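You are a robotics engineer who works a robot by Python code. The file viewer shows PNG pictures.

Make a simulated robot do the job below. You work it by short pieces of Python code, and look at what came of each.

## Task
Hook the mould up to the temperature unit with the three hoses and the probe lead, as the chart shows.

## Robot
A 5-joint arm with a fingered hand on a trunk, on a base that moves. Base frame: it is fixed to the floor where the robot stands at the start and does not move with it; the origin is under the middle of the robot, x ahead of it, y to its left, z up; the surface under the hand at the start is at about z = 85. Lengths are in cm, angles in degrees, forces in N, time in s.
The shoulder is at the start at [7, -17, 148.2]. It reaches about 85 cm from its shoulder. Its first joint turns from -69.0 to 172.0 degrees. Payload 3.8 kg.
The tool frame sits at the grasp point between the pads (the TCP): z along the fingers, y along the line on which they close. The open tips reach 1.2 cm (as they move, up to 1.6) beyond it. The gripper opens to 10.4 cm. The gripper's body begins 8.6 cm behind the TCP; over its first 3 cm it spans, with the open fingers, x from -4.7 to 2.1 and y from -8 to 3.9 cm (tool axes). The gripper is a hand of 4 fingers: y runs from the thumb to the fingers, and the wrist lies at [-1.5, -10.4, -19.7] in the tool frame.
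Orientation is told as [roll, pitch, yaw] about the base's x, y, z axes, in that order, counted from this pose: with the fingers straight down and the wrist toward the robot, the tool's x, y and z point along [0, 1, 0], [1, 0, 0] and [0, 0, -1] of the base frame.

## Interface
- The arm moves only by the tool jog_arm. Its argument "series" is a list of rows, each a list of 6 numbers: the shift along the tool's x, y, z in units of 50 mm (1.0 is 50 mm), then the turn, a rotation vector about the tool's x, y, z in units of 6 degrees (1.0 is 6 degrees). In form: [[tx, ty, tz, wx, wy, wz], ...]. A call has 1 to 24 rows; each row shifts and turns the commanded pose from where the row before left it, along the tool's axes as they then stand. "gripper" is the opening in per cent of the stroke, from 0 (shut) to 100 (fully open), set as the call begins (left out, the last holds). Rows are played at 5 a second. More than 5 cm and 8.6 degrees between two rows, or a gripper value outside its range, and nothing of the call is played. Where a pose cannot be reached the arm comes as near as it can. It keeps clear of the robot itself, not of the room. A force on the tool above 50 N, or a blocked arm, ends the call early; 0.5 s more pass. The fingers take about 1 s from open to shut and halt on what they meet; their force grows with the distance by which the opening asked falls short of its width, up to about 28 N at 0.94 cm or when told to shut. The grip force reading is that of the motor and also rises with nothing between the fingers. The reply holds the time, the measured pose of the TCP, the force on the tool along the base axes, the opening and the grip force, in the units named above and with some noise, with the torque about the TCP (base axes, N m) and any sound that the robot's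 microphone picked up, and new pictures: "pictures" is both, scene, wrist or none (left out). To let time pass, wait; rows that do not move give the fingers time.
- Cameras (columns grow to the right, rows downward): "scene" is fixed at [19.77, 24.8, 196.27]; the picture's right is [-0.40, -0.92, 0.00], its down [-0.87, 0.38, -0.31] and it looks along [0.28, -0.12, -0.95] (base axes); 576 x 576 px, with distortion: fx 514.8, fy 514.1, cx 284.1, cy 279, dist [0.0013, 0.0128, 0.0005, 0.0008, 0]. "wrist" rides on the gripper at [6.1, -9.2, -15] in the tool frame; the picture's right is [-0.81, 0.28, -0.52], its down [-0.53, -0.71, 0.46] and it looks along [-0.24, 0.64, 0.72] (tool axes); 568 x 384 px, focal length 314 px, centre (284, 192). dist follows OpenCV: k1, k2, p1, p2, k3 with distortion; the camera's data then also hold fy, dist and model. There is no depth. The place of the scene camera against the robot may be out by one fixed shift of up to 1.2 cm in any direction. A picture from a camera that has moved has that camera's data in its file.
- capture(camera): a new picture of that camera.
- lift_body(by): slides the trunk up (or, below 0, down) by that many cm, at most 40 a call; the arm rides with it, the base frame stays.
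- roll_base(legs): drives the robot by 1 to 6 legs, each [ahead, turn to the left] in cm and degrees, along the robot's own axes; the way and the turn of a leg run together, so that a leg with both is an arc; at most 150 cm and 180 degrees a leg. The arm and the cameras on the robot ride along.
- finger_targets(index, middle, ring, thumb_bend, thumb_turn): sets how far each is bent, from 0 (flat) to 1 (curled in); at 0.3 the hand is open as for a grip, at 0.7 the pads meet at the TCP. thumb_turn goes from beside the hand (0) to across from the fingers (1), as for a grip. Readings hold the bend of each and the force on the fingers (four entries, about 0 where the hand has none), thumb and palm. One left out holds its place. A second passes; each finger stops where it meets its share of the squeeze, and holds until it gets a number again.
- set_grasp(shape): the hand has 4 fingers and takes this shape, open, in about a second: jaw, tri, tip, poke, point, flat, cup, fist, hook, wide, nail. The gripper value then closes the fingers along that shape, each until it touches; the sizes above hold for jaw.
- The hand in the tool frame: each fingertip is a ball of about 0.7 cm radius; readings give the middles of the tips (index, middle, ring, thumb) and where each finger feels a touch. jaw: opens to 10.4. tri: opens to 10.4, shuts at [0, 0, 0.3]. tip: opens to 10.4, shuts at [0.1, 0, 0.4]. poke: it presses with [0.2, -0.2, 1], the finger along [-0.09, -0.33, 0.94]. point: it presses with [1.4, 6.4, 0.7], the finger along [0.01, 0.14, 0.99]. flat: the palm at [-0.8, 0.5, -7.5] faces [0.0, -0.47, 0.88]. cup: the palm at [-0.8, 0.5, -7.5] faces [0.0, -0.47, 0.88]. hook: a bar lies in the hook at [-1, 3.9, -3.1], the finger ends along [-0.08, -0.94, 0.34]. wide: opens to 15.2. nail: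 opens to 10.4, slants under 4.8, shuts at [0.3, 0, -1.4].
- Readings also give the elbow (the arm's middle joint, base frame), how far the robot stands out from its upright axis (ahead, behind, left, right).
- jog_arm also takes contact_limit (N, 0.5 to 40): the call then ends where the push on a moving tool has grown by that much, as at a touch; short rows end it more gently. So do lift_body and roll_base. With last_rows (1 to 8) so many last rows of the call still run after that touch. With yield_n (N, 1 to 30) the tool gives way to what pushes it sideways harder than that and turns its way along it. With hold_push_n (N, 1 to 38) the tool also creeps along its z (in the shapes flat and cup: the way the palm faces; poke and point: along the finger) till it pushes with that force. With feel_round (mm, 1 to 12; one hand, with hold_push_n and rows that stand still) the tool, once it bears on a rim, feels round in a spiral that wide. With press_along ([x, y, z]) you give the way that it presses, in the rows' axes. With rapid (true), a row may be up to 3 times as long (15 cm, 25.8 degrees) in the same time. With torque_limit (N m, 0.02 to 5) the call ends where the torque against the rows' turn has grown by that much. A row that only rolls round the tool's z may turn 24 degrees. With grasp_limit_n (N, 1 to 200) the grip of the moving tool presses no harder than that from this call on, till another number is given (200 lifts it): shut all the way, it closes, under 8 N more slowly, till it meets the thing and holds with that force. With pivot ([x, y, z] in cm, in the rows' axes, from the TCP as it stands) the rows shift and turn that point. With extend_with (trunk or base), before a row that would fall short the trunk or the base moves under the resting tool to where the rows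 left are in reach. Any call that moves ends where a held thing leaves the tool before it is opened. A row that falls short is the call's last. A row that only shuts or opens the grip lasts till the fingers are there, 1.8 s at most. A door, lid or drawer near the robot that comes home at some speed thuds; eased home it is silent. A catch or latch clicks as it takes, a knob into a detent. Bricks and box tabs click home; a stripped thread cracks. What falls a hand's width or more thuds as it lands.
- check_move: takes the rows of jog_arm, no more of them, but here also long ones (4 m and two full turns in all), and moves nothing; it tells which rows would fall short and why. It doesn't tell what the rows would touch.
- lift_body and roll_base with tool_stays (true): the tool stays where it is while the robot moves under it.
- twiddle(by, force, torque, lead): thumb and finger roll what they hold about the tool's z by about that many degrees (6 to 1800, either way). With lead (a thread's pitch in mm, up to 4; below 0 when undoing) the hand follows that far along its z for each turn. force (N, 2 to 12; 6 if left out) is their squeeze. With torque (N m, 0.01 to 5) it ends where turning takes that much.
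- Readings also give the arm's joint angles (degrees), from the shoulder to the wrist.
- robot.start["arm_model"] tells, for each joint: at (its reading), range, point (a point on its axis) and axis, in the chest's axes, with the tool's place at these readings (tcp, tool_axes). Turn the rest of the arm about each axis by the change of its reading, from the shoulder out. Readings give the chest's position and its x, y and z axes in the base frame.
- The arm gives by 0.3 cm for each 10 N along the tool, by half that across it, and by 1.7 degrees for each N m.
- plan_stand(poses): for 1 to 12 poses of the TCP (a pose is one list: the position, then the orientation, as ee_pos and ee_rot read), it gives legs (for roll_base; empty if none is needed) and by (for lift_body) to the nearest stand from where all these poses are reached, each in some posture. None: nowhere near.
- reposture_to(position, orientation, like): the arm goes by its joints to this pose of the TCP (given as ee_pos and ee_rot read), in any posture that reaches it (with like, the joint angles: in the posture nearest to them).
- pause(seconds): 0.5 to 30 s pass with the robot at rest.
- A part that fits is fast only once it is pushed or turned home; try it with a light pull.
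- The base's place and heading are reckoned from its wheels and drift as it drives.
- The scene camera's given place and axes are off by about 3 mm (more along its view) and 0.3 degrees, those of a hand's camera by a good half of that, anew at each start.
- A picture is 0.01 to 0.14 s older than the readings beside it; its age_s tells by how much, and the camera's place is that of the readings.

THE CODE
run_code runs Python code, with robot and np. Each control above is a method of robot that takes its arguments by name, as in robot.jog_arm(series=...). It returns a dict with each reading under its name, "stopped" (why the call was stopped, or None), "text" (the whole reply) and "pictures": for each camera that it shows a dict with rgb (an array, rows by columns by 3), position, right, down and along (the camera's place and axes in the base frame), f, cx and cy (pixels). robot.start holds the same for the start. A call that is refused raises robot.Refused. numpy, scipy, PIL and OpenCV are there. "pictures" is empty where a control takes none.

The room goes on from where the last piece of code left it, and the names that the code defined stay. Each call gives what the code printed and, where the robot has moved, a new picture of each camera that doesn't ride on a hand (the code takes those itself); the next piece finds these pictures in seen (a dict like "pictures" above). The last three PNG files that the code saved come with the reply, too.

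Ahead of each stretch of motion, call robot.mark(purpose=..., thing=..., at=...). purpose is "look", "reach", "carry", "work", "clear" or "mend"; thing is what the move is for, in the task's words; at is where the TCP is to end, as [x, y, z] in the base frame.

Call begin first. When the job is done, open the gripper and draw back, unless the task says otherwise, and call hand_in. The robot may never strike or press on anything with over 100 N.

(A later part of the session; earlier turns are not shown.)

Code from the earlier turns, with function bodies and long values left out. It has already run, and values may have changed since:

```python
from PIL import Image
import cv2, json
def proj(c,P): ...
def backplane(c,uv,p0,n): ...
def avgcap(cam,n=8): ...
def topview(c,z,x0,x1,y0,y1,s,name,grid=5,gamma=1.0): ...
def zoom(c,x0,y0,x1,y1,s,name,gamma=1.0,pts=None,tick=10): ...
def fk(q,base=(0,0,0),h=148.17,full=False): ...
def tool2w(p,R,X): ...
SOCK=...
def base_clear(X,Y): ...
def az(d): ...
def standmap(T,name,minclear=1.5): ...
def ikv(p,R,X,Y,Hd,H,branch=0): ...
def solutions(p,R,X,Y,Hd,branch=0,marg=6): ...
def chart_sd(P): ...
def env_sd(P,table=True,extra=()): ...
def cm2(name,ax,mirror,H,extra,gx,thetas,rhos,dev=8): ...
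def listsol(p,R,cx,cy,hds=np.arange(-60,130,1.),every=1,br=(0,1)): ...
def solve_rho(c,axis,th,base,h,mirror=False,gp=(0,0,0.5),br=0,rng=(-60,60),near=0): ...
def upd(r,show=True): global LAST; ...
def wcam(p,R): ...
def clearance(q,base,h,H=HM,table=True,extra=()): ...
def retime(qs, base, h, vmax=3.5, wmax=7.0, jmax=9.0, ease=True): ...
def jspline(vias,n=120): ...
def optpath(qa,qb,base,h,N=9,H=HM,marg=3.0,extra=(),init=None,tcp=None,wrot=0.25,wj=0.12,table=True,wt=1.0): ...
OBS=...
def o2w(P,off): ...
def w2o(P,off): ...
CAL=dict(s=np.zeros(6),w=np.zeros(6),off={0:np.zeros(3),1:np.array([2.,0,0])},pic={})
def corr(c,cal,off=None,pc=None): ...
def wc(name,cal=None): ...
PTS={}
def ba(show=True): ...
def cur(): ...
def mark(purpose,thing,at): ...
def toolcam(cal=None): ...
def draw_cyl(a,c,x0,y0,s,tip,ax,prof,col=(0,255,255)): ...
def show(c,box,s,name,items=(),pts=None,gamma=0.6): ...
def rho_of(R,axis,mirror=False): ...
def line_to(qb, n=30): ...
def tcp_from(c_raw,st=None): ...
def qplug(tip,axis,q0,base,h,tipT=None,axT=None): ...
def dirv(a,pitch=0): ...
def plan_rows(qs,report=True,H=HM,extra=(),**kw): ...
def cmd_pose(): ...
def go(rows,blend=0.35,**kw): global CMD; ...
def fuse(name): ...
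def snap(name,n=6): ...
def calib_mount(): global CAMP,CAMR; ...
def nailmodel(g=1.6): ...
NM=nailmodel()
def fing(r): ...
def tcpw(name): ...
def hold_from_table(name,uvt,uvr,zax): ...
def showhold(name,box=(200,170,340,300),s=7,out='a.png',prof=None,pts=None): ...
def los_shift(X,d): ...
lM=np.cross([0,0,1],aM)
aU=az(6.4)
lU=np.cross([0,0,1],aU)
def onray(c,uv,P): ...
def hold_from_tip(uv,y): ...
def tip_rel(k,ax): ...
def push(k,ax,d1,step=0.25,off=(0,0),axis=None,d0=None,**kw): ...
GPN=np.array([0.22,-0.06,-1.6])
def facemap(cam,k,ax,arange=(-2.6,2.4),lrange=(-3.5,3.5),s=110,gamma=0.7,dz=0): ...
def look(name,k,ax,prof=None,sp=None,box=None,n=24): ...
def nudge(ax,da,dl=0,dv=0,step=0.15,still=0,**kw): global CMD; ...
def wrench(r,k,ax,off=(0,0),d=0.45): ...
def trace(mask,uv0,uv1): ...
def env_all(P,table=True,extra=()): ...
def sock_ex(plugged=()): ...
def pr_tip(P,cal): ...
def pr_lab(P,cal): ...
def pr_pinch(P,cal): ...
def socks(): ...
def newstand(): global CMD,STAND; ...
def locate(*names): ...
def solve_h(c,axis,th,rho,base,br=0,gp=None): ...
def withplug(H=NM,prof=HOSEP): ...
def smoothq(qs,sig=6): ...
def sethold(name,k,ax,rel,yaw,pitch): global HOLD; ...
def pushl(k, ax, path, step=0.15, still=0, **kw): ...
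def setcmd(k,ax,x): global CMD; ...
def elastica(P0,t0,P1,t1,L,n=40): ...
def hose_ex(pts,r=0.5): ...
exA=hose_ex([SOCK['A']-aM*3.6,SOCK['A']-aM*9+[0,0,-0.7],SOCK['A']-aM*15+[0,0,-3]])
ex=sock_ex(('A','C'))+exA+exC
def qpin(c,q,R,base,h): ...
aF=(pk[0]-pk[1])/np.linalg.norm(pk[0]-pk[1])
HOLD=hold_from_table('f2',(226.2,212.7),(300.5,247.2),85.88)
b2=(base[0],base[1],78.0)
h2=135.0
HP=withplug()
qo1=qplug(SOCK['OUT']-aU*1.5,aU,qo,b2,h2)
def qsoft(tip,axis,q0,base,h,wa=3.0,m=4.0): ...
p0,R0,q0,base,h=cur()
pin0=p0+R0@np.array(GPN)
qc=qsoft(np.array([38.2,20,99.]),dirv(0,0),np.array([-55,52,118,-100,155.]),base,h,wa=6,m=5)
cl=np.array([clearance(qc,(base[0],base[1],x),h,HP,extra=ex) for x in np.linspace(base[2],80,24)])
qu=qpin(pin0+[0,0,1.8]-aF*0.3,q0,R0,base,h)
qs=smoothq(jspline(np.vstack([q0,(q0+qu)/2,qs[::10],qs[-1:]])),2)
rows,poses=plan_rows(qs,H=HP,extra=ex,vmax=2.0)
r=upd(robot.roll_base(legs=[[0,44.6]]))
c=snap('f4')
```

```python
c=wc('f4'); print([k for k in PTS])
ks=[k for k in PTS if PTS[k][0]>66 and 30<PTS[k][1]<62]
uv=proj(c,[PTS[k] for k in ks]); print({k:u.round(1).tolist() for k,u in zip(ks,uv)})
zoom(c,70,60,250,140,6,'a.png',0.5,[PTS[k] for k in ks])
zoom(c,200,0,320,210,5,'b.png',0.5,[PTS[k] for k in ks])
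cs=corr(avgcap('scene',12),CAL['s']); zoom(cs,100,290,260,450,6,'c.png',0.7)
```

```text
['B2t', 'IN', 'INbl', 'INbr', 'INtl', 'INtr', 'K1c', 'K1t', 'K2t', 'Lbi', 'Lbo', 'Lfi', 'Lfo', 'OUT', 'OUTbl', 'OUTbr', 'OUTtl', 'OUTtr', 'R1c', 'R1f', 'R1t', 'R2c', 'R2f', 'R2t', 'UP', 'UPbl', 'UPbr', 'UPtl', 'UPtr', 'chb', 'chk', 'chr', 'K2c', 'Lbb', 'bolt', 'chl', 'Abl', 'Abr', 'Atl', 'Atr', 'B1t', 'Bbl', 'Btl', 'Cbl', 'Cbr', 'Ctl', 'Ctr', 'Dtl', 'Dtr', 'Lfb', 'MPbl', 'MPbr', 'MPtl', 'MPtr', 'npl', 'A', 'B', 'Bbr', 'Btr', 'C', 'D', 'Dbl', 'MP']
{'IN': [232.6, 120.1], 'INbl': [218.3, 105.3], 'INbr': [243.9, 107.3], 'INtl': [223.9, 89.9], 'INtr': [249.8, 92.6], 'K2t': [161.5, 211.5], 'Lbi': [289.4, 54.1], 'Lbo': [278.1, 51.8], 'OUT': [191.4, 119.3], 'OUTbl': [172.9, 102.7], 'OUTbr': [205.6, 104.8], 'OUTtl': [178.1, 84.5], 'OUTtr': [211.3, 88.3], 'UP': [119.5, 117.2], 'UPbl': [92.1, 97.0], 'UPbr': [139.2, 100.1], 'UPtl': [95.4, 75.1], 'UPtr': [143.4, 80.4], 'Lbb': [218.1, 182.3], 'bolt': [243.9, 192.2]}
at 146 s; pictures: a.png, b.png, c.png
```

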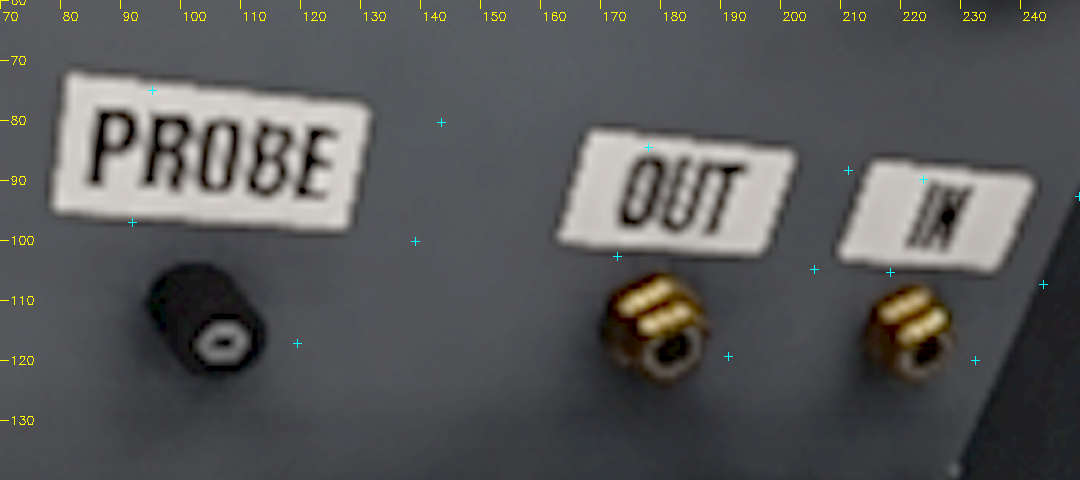

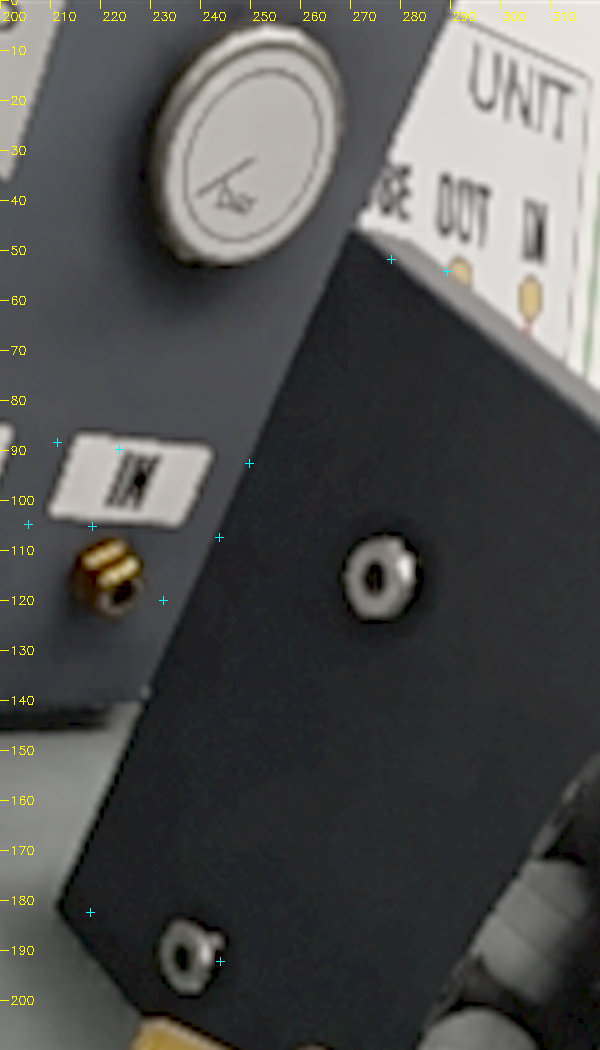

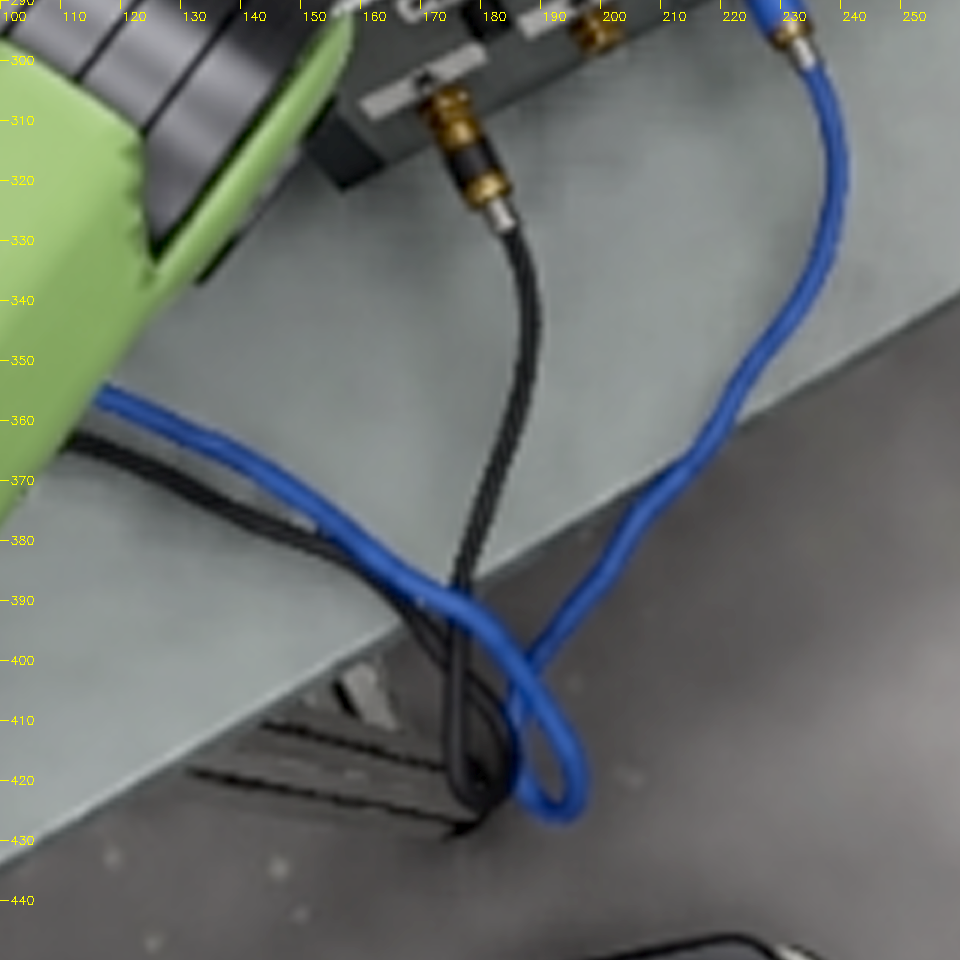

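```python
OBS['f4']={'UP':(107.2,117.0),'OUT':(182.0,117.7),'IN':(224.2,118.6),'UPtl':(81.0,72.0),'UPtr':(131.8,77.3),'UPbl':(78.3,95.3),'UPbr':(128.0,98.6),'OUTtl':(168.2,81.2),'OUTtr':(202.6,85.1),'OUTbl':(162.8,100.3),'OUTbr':(196.8,102.7),'INtl':(215.3,86.6),'INtr':(242.4,89.3),'INbl':(209.6,103.0),'INbr':(235.9,105.2),'Lbb':(211.5,180.8),'Lbo':(271.0,45.8),'bolt':(236.8,191.5)}
locate('f4'); p0,R0,q0,base,h=cur(); print(base,h,PTS['bolt'],PTS['Lbo'],PTS['Lbb'])
c=wc('f4'); print(backplane(c,[(274.8,115.3)],PTS['bolt'],lM) if False else '')
for hx in (133,135,137):
    qo=qplug(SOCK['OUT']+aU*1.8,aU,np.array([-14,51,47,-104,137.]),base,hx); qo1=qplug(SOCK['OUT']-aU*2.5,aU,qo,base,hx)
    print(hx,qo,rho_of(fk(qo,base,hx)[1],aU),clearance(qo,base,hx,NM),qo1,clearance(qo1,base,hx,NM))
```

```text
off [ 0.76 -1.05 -0.9 ] change [-0.42 -0.82 -1.01] res [ 0.4 -1.3  0.2 -0.3  0.4 -0.7  0.5  0.6  0.   0.6  0.3 -0.2 -0.1 -0.5 -0.4  0.7 -0.3  0.6  0.1  0.2 -0.  -0.2 -0.1  0.6 -0.5  0.6  0.3 -0.1  0.2 -0.4 -1.
  0.4 -1.6  2.2 -0.3 -0.5]
(np.float64(4.815946214066119), np.float64(56.9539049267241), np.float64(77.71952320985922)) 142.57 [66.07 41.22 87.97] [ 71.17  40.91 102.99] [70.97 41.15 85.06]

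qplug residual [ 0.94 -0.33 -0.89 -0.04  0.34  0.18]
133 [ -17.29   52.51   52.89 -109.28  138.05] 48.36136058310018 (np.float64(1.5075461204952907), np.float64(5.873193644447008)) [ -23.01   50.36   60.25 -114.    142.52] (np.float64(0.6106455115081109), np.float64(4.067867581052836))
qplug residual [ 0.07 -0.02 -0.07 -0.    0.02  0.01]
135 [ -15.15   51.02   49.49 -105.25  138.74] 45.363218139413604 (np.float64(1.3299520072427788), np.float64(6.62931165525406)) [ -21.82   48.99   59.73 -114.    142.82] (np.float64(1.0116292875425943), np.float64(5.403041641171022))
137 [ -12.91   49.6    45.7  -100.87  139.32] 42.336493472627815 (np.float64(1.1531110618188953), np.float64(6.444152288868732)) [ -19.96   47.53   56.71 -110.26  143.51] (np.float64(0.9173336775008916), np.float64(6.449576636520865))
at 146 s; pictures: none, as the robot has not moved
```

```python
h2=136.5
bolts=[(np.array([66.07,40.5,z]),np.array([66.03,41.3,z]),0.7) for z in (87.97,99.5)]+[(np.array([58.5,39.8,z]),np.array([58.45,40.55,z]),0.7) for z in (87.97,99.5)]
ex=sock_ex(('A','C'))+exA+bolts
qo1=qplug(SOCK['OUT']-aU*2.2+lU*0.7,aU,np.array([-20,48,57,-110,143.]),base,h2); print(qo1,[np.round(clearance(qo1,base,x,HP,extra=ex),1) for x in (142.57,140,138,136.5)])
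qs=optpath(q0,qo1,base,h,N=9,H=HP,marg=np.array([4,4,4,4,4,4,3.5,3,2.2]),extra=ex)
rows,poses=plan_rows(smoothq(qs,3),H=HP,extra=ex,vmax=2.0)
for p,R in poses: print((p+R@HOLD['tip']).round(1),(R@HOLD['ax']).round(2),(env_sd(tool2w(p,R,HP[:,:3]),True,ex)-HP[:,3]).min().round(1))
```

```text
[ -19.47   48.     57.5  -111.36  142.92] [array([ 0.9, 10.3]), array([ 1.1, 10. ]), array([1.6, 8. ]), array([1.6, 6.5])]
rows 13 max [0.24 0.28 0.23 0.56 0.53 0.57] hand clear 0.9 at 12 arm 10.3
[55.  53.8 98.7] [ 0.74  0.67 -0.02] 7.5
[56.6 53.4 98.2] [ 0.76  0.65 -0.02] 6.9
[58.4 52.9 97.7] [ 0.79  0.62 -0.02] 6.2
[60.2 52.4 97.3] [ 0.81  0.59 -0.02] 5.2
[62.  51.9 96.8] [ 0.83  0.55 -0.02] 4.5
[63.9 51.4 96.4] [ 0.86  0.51 -0.02] 4.1
[65.7 50.8 96.1] [ 0.88  0.47 -0.02] 4.1
[67.6 50.1 95.9] [ 0.91  0.42 -0.02] 4.3
[69.5 49.3 95.8] [ 0.94  0.35 -0.02] 3.7
[71.3 48.4 96. ] [ 0.96  0.27 -0.02] 2.7
[72.7 47.  96.5] [ 0.98  0.19 -0.01] 1.8
[73.4 45.8 96.9] [ 0.99  0.14 -0.  ] 1.2
[73.7 45.2 97.2] [0.99 0.11 0.  ] 0.9
at 146 s; pictures: none, as the robot has not moved
```

```python
qo1=qplug(SOCK['OUT']-aU*2.2+lU*1.3,aU,qo1,base,h2); print([np.round(clearance(qo1,base,x,HP,extra=ex),1) for x in (142.57,140,138,136.5)])
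qs=optpath(q0,qo1,base,h,N=9,H=HP,marg=np.array([4,4,4,4,4,4,3.5,3,2.2]),extra=ex)
rows,poses=plan_rows(smoothq(qs,3),H=HP,extra=ex,vmax=2.0)
r=go(rows[:7])
if np.linalg.norm(r['force'])<3.5: r=go(rows[7:],contact_limit=4)
fing(r)
c=snap('f5'); Image.fromarray(c['rgb']).resize((1136,768),Image.LANCZOS).save('a.png')
cs=corr(avgcap('scene',12),CAL['s']); zoom(cs,70,250,270,450,5,'b.png',0.7)
```

```text
[array([ 1.4, 10.6]), array([ 1.6, 10.2]), array([2.2, 8.2]), array([2.2, 6.7])]
rows 12 max [0.25 0.26 0.25 0.59 0.57 0.61] hand clear 1.4 at 11 arm 10.6
t 148.0 stop None pos [62.67, 49.07, 94.73] rot [9.6, -36.2, -63.2] F [0.0, -0.1, -0.3] gap 1.14 gf 12.5
   q [-38.8, 47.5, 92.2, -112.2, 151.3] base [3.78, 56.86, 78.9] chest [3.75, 57.07, 142.65]
   | touch: [[0.32, 0.79, -1.52], -, -, [0.32, -0.91, -1.61]]
   | joints allow a turn about the tool's z of: [0.0, 0.0]
   meas-cmd [0.05 0.1  0.02] [-0.03 -0.16  0.09]
t 152.4 stop None pos [69.17, 45.34, 96.11] rot [11.1, -46.0, -84.1] F [0.2, 0.0, -0.2] gap 1.14 gf 12.3
   q [-19.0, 48.1, 58.0, -111.8, 142.6] base [3.78, 56.86, 78.9] chest [3.8, 57.09, 142.65]
   | touch: [[0.33, 0.83, -1.53], -, -, [0.34, -0.88, -1.64]]
   | joints allow a turn about the tool's z of: [0.0, 0.0]
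   meas-cmd [ 0.07 -0.05  0.11] [ 0.07  0.06 -0.07]
  ff [11.1, 0.1, 0.0, 0.0, 11.6, 0.1] tips [0.31, 1.15, -1.42] [0.35, -1.46, -1.55] touch [[0.33, 0.83, -1.53], None, None, [0.34, -0.88, -1.64]] bend [0.74, 1.0, 1.0, 0.5, 1.0]
at 153 s; pictures: scene, a.png, b.png
```

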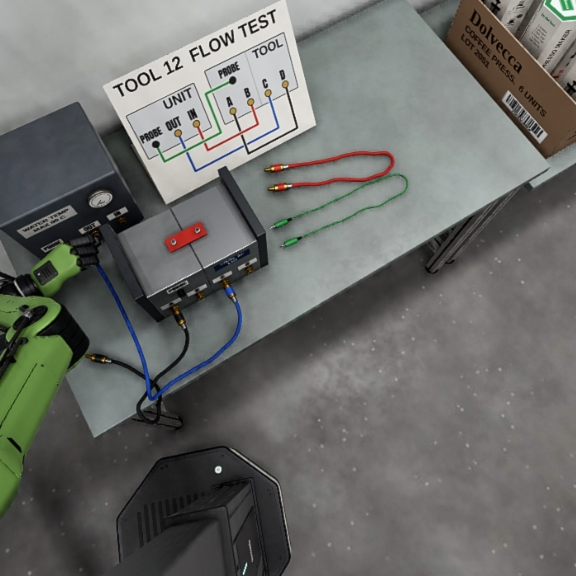

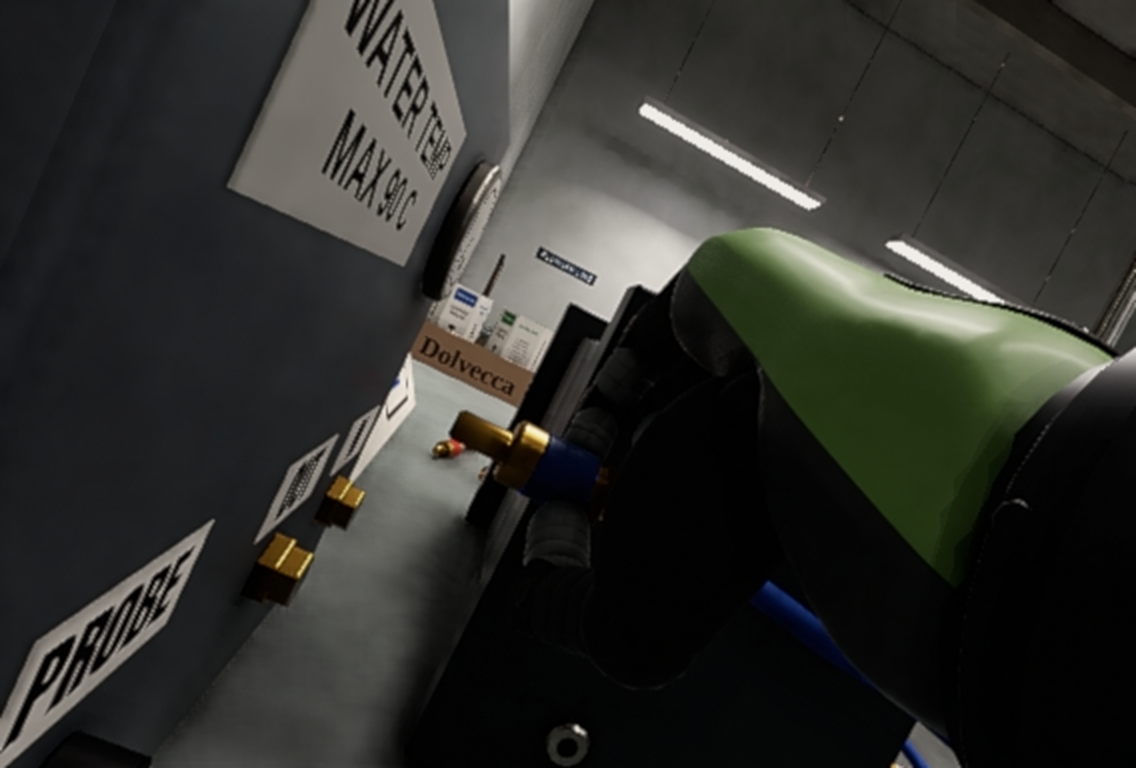

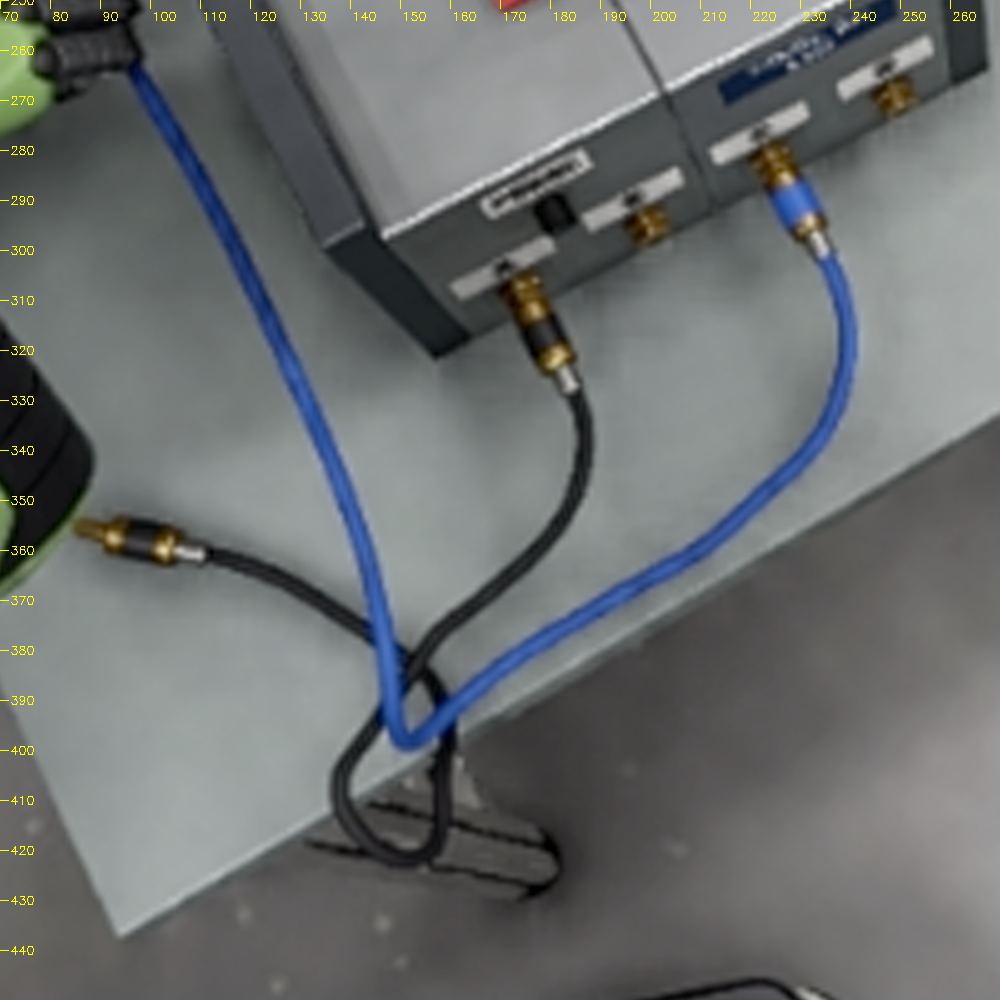

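```python
c=wc('f5'); ks=['OUT','IN','OUTtl','OUTtr','OUTbl','OUTbr','INtl','INtr','INbl','INbr','UPtr','UPbr','UPtl','bolt']
zoom(c,70,190,230,330,6,'a.png',0.5,[PTS[k] for k in ks]); print({k:u.round(1).tolist() for k,u in zip(ks,proj(c,[PTS[k] for k in ks]))})
showhold('f5',(200,190,330,290),6,'b.png')
```

```text
{'OUT': [148.4, 289.8], 'IN': [176.6, 254.3], 'OUTtl': [140.5, 233.0], 'OUTtr': [166.4, 215.9], 'OUTbl': [121.8, 274.5], 'OUTbr': [151.9, 248.2], 'INtl': [174.0, 210.8], 'INtr': [188.0, 201.3], 'INbl': [161.4, 239.3], 'INbr': [177.3, 225.9], 'UPtr': [102.1, 258.6], 'UPbr': [78.1, 312.9], 'UPtl': [6.9, 323.1], 'bolt': [280.7, 373.2]}
at 153 s; pictures: a.png, b.png
```

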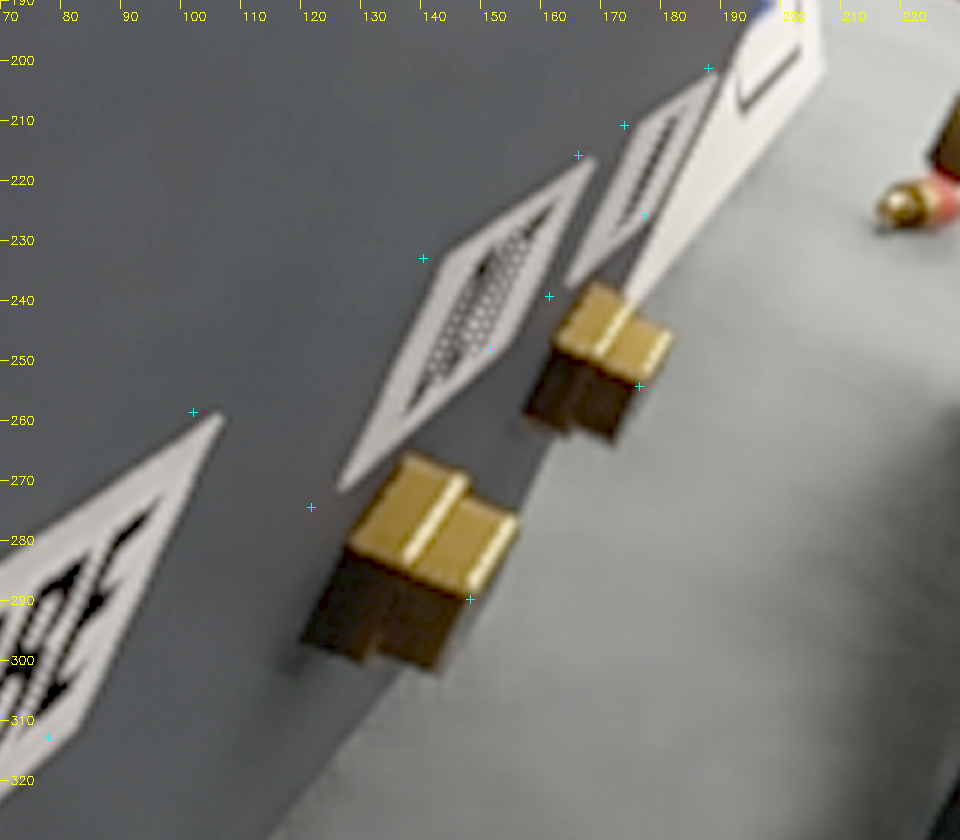

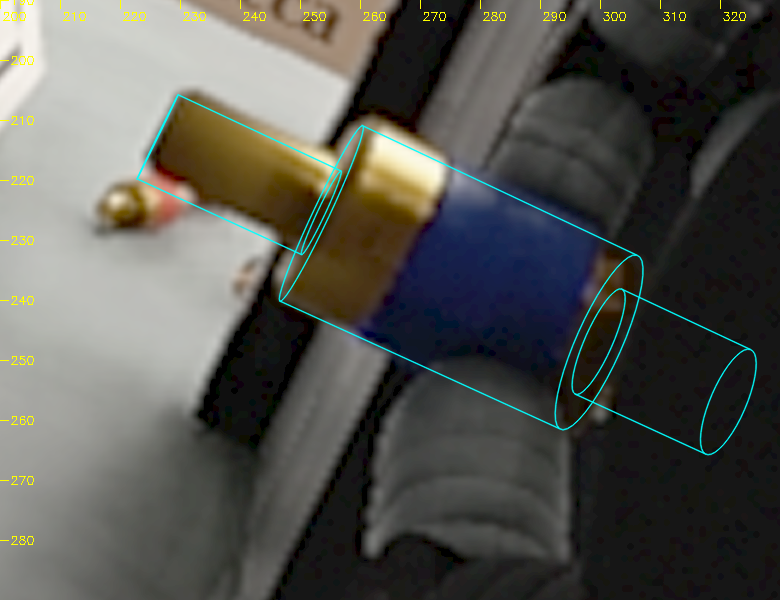

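```python
OBS['f5']={'OUT':(149.8,288.8),'IN':(177.3,254.0),'OUTtl':(144.0,232.5),'OUTtr':(169.3,215.8),'OUTbl':(126.4,272.5),'OUTbr':(155.0,248.0),'INtl':(176.0,210.5),'INtr':(190.0,201.6),'INbl':(164.3,238.3),'UPtr':(107.2,258.3),'UPbr':(83.2,311.5),'bolt':(284.0,372.5)}
locate('f4','f5')
r=upd(robot.lift_body(by=-6.1)); CMD=None
p0,R0,q0,base,h=cur(); print(tip_rel('OUT',aU))
t0=tip_rel('OUT',aU)
r=pushl('OUT',aU,[t0,(-1.6,0.4,0),(-0.8,0,0)],step=0.45,still=2,gripper=0,grasp_limit_n=28)
c,cs=look('f6','OUT',aU)
```

```text
off [ 0.85 -0.96 -0.91] change [ 0.09  0.09 -0.01] res [ 1.6 -0.7  1.2  0.2  1.3 -0.3  1.8  1.3  1.2  1.2  1.6  0.5  1.   0.1  0.7  1.3  0.6  1.1  1.1  0.8  0.9  0.3  0.8  1.1  0.3  1.   1.1  0.4  1.   0.1 -0.1
  0.9 -0.6  2.9  0.7 -0.   0.6  1.1  0.7  0.6 -1.1  1.  -1.2  0.6 -2.1  2.3 -1.3  0.5 -0.4  0.7 -0.8  0.1 -1.2  1.4 -1.5  0.8 -1.4  1.5 -2.1  0.5]
t 153.8 stop None pos [69.33, 45.34, 90.04] rot [11.1, -46.0, -84.1] F [0.1, -1.0, -0.4] gap 1.14 gf 12.9
   q [-18.9, 48.1, 57.9, -111.8, 142.6] base [3.78, 56.86, 78.9] chest [3.72, 57.15, 136.58]
   | touch: [[0.26, 0.85, -1.5], -, -, [0.25, -0.83, -1.58]]
[-1.86  1.32  0.11]
t 155.3 stop None pos [70.52, 44.08, 89.73] rot [11.0, -45.9, -84.0] F [0.4, 1.1, -0.3] gap 1.14 gf 12.3
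   q [-18.3, 48.6, 53.9, -108.2, 141.9] base [3.78, 56.86, 78.9] chest [3.74, 57.15, 136.58]
   | mean force: [-0.29, -0.56, -0.35]
   | touch: [[0.26, 0.8, -1.51], -, -, [0.27, -0.89, -1.55]]
   | joints allow a turn about the tool's z of: [0.0, 0.0]
   meas-cmd [-0.03 -0.09 -0.19] [-0.07 -0.04 -0.13]
  ff [10.9, 0.0, 0.1, 0.0, 11.6, 0.1] tips [0.31, 1.15, -1.42] [0.35, -1.46, -1.55] touch [[0.26, 0.8, -1.51], None, None, [0.27, -0.89, -1.55]] bend [0.74, 1.0, 1.0, 0.5, 1.0]
  tip rel [-0.84 -0.08 -0.2 ]
  F [-0.36 -0.52 -0.35] M about hole [-0.03 -0.03  0.  ]
model tip rel [-0.86 -0.12 -0.14] wrist cam (a,l,v) [-1.   16.56  3.21] scene cam [-58.51 -13.97 104.36]
e_perp (l,v) 0.19054591811421892 -0.9816782839046656
at 155 s; pictures: scene, a.png
```

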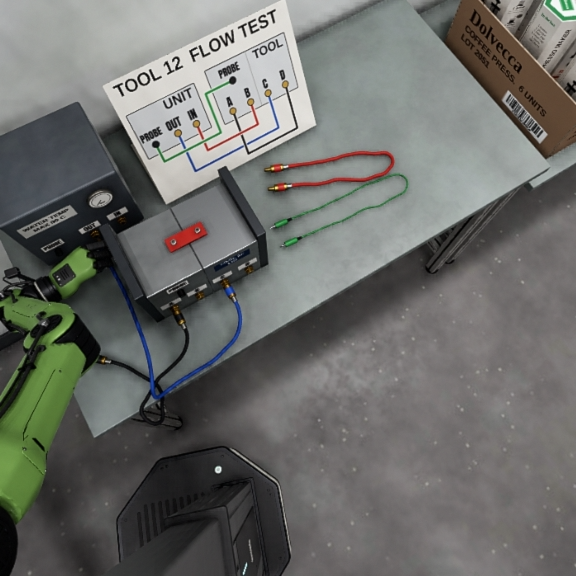

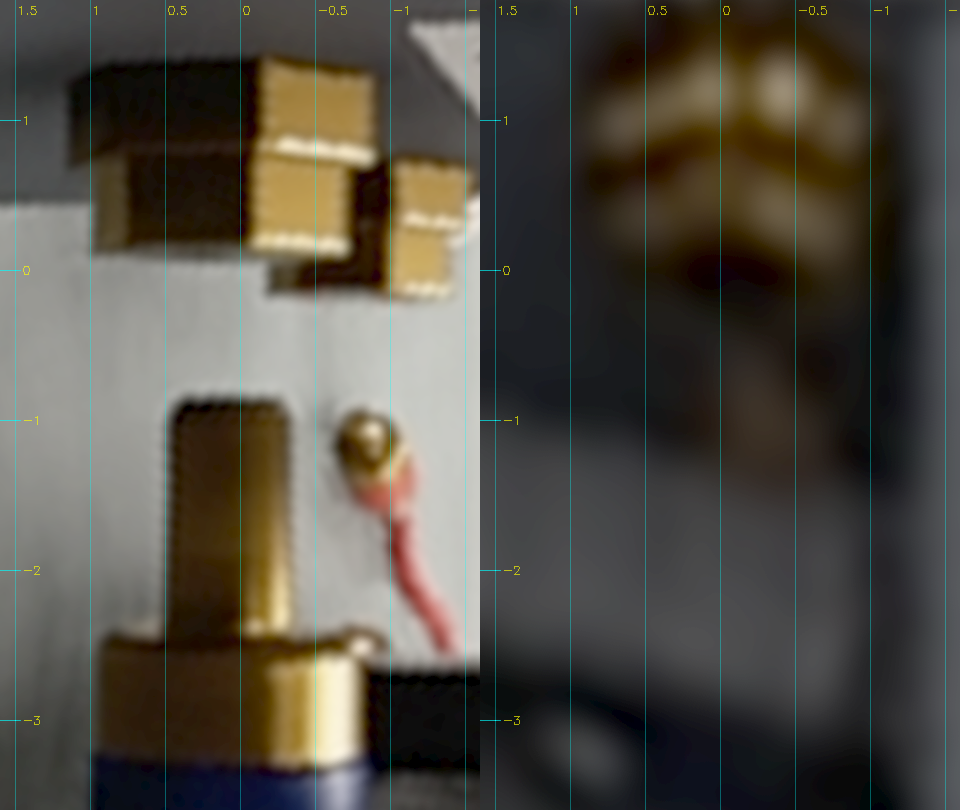

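```python
cs=corr(avgcap('scene',60),CAL['s'])
def scenemap(cs,k,ax,arange=(-2.4,1.8),lr=1.6,s=150,lo=None,hi=None):
    l=np.cross([0,0,1],ax); A=np.arange(arange[1],arange[0],-1/s); L=np.arange(lr,-lr,-1/s); AA,LL=np.meshgrid(A,L,indexing='ij')
    P=SOCK[k]+AA[...,None]*ax+LL[...,None]*l; uv=proj(cs,P.reshape(-1,3)).reshape(AA.shape+(2,)).astype(np.float32)
    im=cv2.remap(cs['rgb'].astype(np.float32),uv[...,0],uv[...,1],cv2.INTER_LANCZOS4); return im,A,L
im,A,L=scenemap(cs,'OUT',aU)
y=im[...,0]-im[...,2]
a1=np.clip((im/45)**0.8*255,0,255); a1=np.nan_to_num(a1).astype(np.uint8); a2=np.clip((y+4)/16*255,0,255).astype(np.uint8)
for a_ in (a1,a2):
    for yy in np.arange(-1.5,1.6,0.5): cv2.line(a_,(int((1.6-yy)*150),0),(int((1.6-yy)*150),a_.shape[0]),(0,255,255) if a_.ndim==3 else 128,1)
Image.fromarray(np.hstack([a1,np.dstack([a2]*3)])).save('a.png')
for a0,a1_ in ((0.2,1.1),(-1.25,-0.6)):
    pr=y[(A>a0)&(A<a1_)].mean(0); w=np.clip(pr-np.percentile(pr,15),0,None); w=np.clip(w-0.2*w.max(),0,None); print((w*L).sum()/w.sum())
```

```text
code124:8: RuntimeWarning: invalid value encountered in power
  a1=np.clip((im/45)**0.8*255,0,255); a1=np.nan_to_num(a1).astype(np.uint8); a2=np.clip((y+4)/16*255,0,255).astype(np.uint8)
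-0.1561965776536033
-0.2815114412002066
at 155 s; pictures: a.png
```

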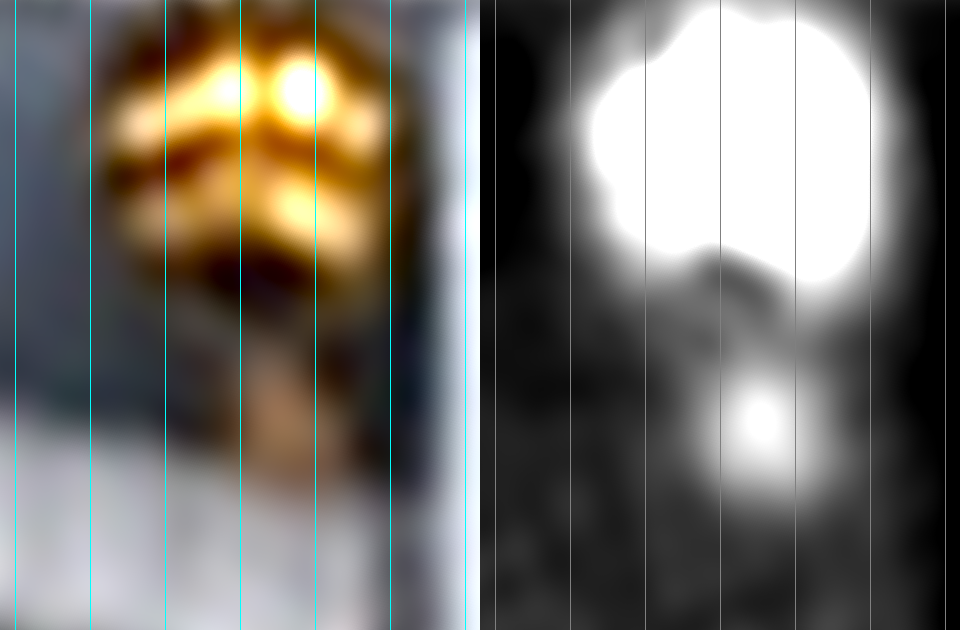

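```python
sethold('f6','OUT',aU,(-0.93,-0.17,0.04),0,0)
mark('work','blue hose plug into OUT',fk(qo,base,h)[0])
t0=tip_rel('OUT',aU); print(t0, CMD)
CMD=None
r=pushl('OUT',aU,[t0,(-0.45,0,0),(0.65,0,0)],step=0.22,contact_limit=5)
c,cs=look('f7','OUT',aU)
```

```text
{'tip': array([ 3.97,  0.12, -1.08]), 'ax': array([ 0.98, -0.02,  0.17])}
[-0.91 -0.13 -0.02] (array([70.55, 44.17, 89.92]), array([[ 0.96,  0.07,  0.26],
       [ 0.24, -0.69, -0.68],
       [ 0.13,  0.72, -0.68]]))
t 158.0 stop stopped in row 8: the force on the tool changed by as much as was asked; the commanded pose now lies on the row's line, as far along as the tool got pos [71.93, 44.47, 89.78] rot [11.6, -44.2, -84.5] F [-2.5, -0.9, -1.1] gap 1.09 gf 27.7
   q [-15.6, 49.3, 50.1, -105.0, 140.9] base [3.78, 56.86, 78.9] chest [3.67, 57.11, 136.57]
   | touch: [[0.43, 0.84, -1.57], -, -, [0.27, -0.7, -1.67]]
   | joints allow a turn about the tool's z of: [0.0, -20.0]
   | stopped in row 8: the force on the tool changed by as much as was asked; the commanded pose now lies on the row's line, as far along as the tool got
   meas-cmd [-0.11  0.01  0.07] [-0.29  0.31  0.29]
  ff [23.6, 0.0, 0.0, 0.0, 24.5, 0.0] tips [0.33, 1.22, -1.43] [0.27, -1.29, -1.72] touch [[0.43, 0.84, -1.57], None, None, [0.27, -0.7, -1.67]] bend [0.74, 1.0, 1.0, 0.5, 1.0]
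  tip rel [0.53 0.03 0.1 ]
  F [-2.59 -0.57 -1.1 ] M about hole [ 0.   -0.04  0.03]
model tip rel [ 0.49 -0.    0.04] wrist cam (a,l,v) [ 0.4  16.61  3.74] scene cam [-58.51 -13.97 104.36]
e_perp (l,v) 0.2195139517272248 -0.975609360859713
at 158 s; pictures: scene, a.png
```

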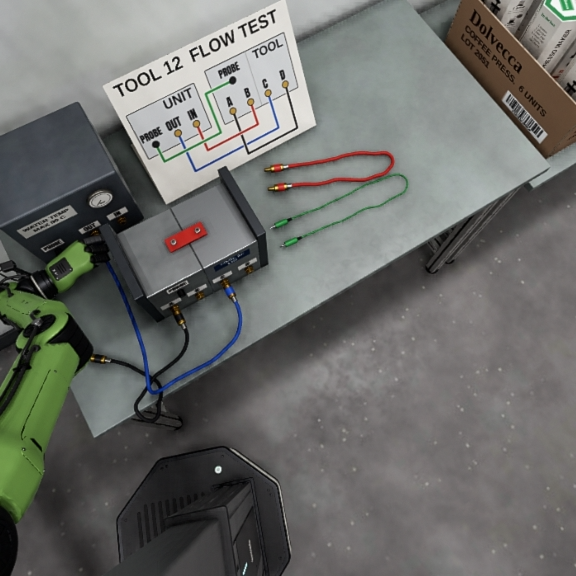

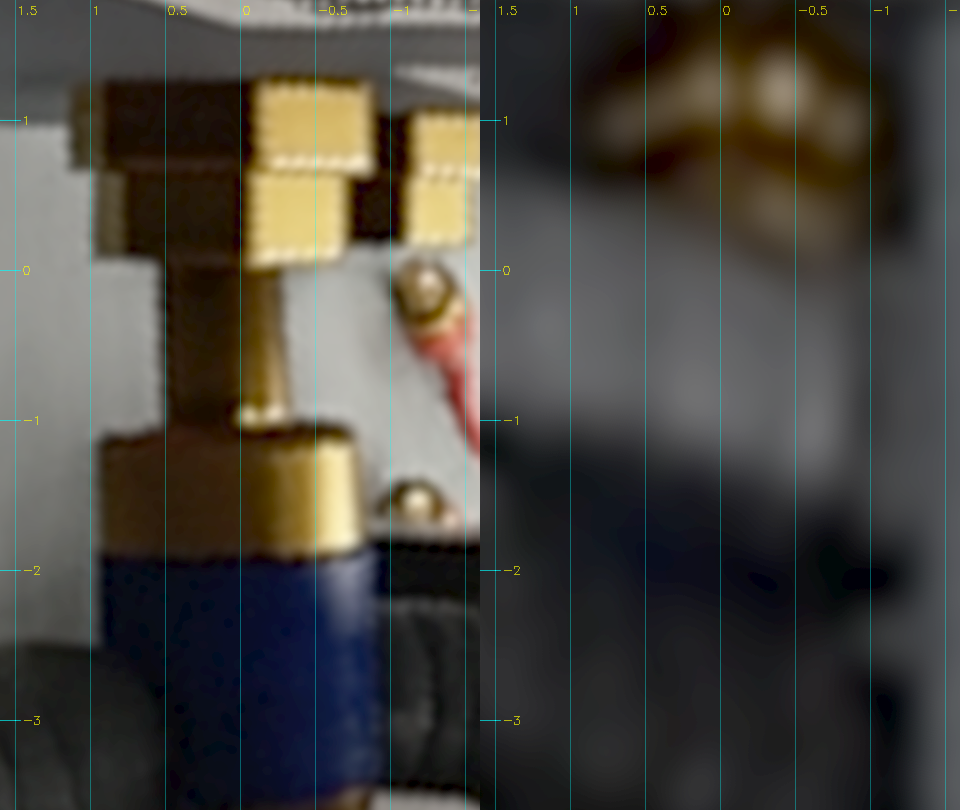

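```python
setcmd('OUT',aU,(0.65,0,0))
r=pushl('OUT',aU,[(0.65,0,0),(2.2,0.4,-0.17)],step=0.18,still=2)
c,cs=look('f8','OUT',aU,n=2)
```

```text
t 160.3 stop None pos [72.86, 44.68, 89.58] rot [11.5, -42.3, -84.9] F [-16.3, -7.8, 2.1] gap 1.08 gf 28.4
   q [-12.7, 49.5, 46.2, -101.9, 139.5] base [3.78, 56.86, 78.9] chest [3.37, 56.9, 136.34]
   | mean force: [-16.4, -7.78, 1.55]
   | touch: [[0.32, 1.0, -1.45], -, -, [0.11, -0.7, -1.7]]
   | joints allow a turn about the tool's z of: [20.0, -40.0]
   meas-cmd [-0.66 -0.43  0.09] [-0.89 -0.    0.53]
  ff [27.6, 0.1, 0.1, 0.0, 21.7, 0.1] tips [0.35, 1.27, -1.37] [0.12, -1.22, -1.77] touch [[0.32, 1.0, -1.45], None, None, [0.11, -0.7, -1.7]] bend [0.74, 1.0, 1.0, 0.5, 1.0]
  tip rel [ 1.49  0.04 -0.07]
  F [-17.26  -5.63   1.55] M about hole [ 0.04 -0.02  0.08]
model tip rel [ 1.46  0.05 -0.15] wrist cam (a,l,v) [ 1.51 16.54  4.1 ] scene cam [-58.51 -13.97 104.36]
e_perp (l,v) 0.24052482093314473 -0.9706429881862221
at 160 s; pictures: scene, a.png
```

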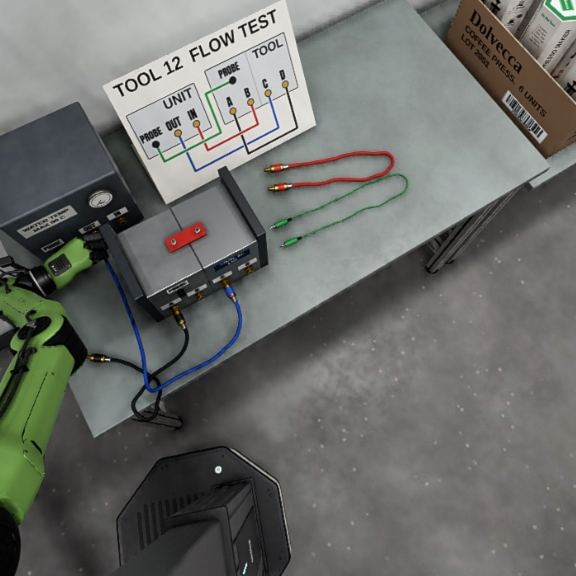

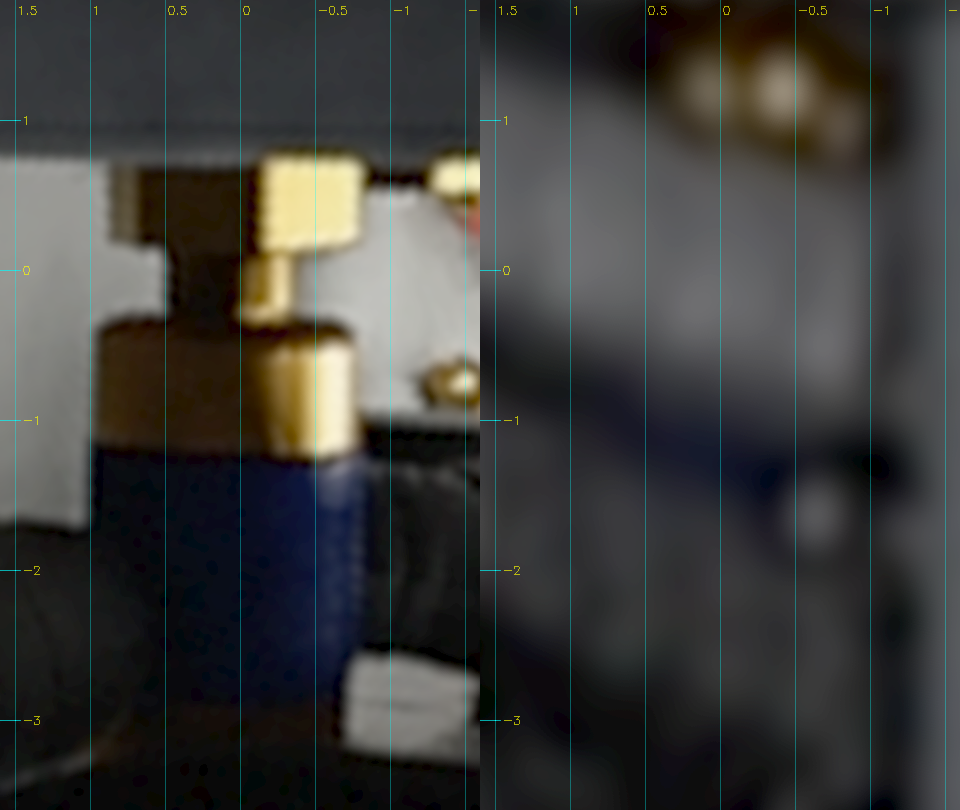

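```python
setcmd('OUT',aU,(2.2,0.4,-0.17))
r=pushl('OUT',aU,[(2.2,0.4,-0.17),(2.35,0.27,-0.17),(2.95,0.3,-0.17)],step=0.18,still=2)
c,cs=look('f9','OUT',aU,n=2)
```

```text
t 162.0 stop None pos [73.45, 44.69, 89.46] rot [11.9, -41.4, -85.0] F [-19.6, -8.2, 0.6] gap 1.06 gf 27.6
   q [-11.8, 49.8, 44.5, -100.1, 139.3] base [3.78, 56.86, 78.9] chest [3.32, 56.9, 136.36]
   | mean force: [-19.97, -8.65, 0.4]
   | touch: [[0.28, 0.98, -1.47], -, -, [0.03, -0.6, -1.85]]
   | joints allow a turn about the tool's z of: [20.0, -20.0]
   | heard: snap
   meas-cmd [-0.83 -0.45 -0.01] [-1.18  0.37  0.57]
  ff [27.0, 0.0, 0.0, 0.0, 21.6, 0.1] tips [0.29, 1.31, -1.3] [-0.01, -1.24, -1.75] touch [[0.28, 0.98, -1.47], None, None, [0.03, -0.6, -1.85]] bend [0.74, 1.0, 1.0, 0.5, 1.0]
  tip rel [ 2.06 -0.03 -0.15]
  F [-20.91  -6.04   0.4 ] M about hole [-0.09  0.02  0.04]
model tip rel [ 2.  -0.  -0.2] wrist cam (a,l,v) [ 1.96 16.42  4.3 ] scene cam [-58.51 -13.97 104.36]
e_perp (l,v) 0.25307823796796586 -0.9674458152615214
at 162 s; pictures: scene, a.png
```

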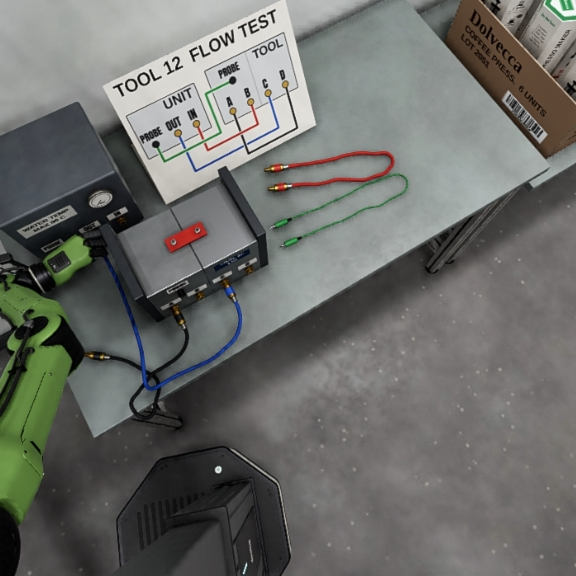

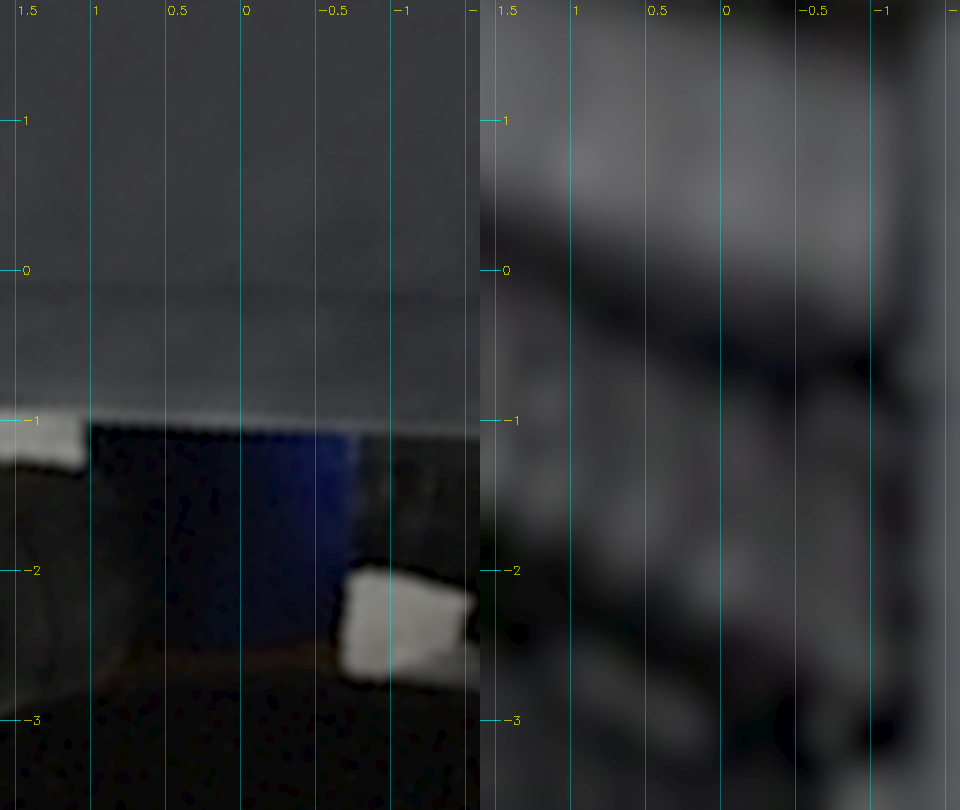

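```python
setcmd('OUT',aU,(2.95,0.3,-0.17))
r=pushl('OUT',aU,[(2.95,0.3,-0.17),(1.85,0.0,-0.1),(1.35,0.0,-0.1)],step=0.4,still=2)
c,cs=look('f10','OUT',aU,n=24)
topview(cs,85.88,28,60,28,62,28,'b.png',grid=2,gamma=0.7)
```

```text
t 163.8 stop None pos [72.81, 44.63, 89.58] rot [11.1, -43.2, -84.2] F [7.1, -0.4, -2.5] gap 1.01 gf 27.8
   q [-14.0, 49.7, 47.6, -102.8, 139.7] base [3.78, 56.87, 78.9] chest [4.03, 57.14, 136.5]
   | mean force: [7.62, -1.24, -1.99]
   | touch: [[0.42, 0.9, -1.5], -, -, [0.31, -0.64, -1.69]]
   | joints allow a turn about the tool's z of: [0.0, -50.0]
   meas-cmd [ 0.08  0.05 -0.01] [-0.55  0.04  0.05]
  ff [24.2, 0.1, 0.0, 0.0, 24.2, 0.1] tips [0.37, 1.36, -1.33] [0.23, -1.13, -1.74] touch [[0.42, 0.9, -1.5], None, None, [0.31, -0.64, -1.69]] bend [0.74, 1.0, 1.0, 0.5, 1.0]
  tip rel [ 1.43  0.05 -0.11]
  F [ 7.4  -2.2  -1.99] M about hole [ 0.04 -0.04  0.1 ]
model tip rel [ 1.5  -0.03 -0.11] wrist cam (a,l,v) [ 1.45 16.52  3.89] scene cam [-58.51 -13.97 104.36]
e_perp (l,v) 0.2292117794338572 -0.9733765767516521
at 164 s; pictures: scene, a.png, b.png
```

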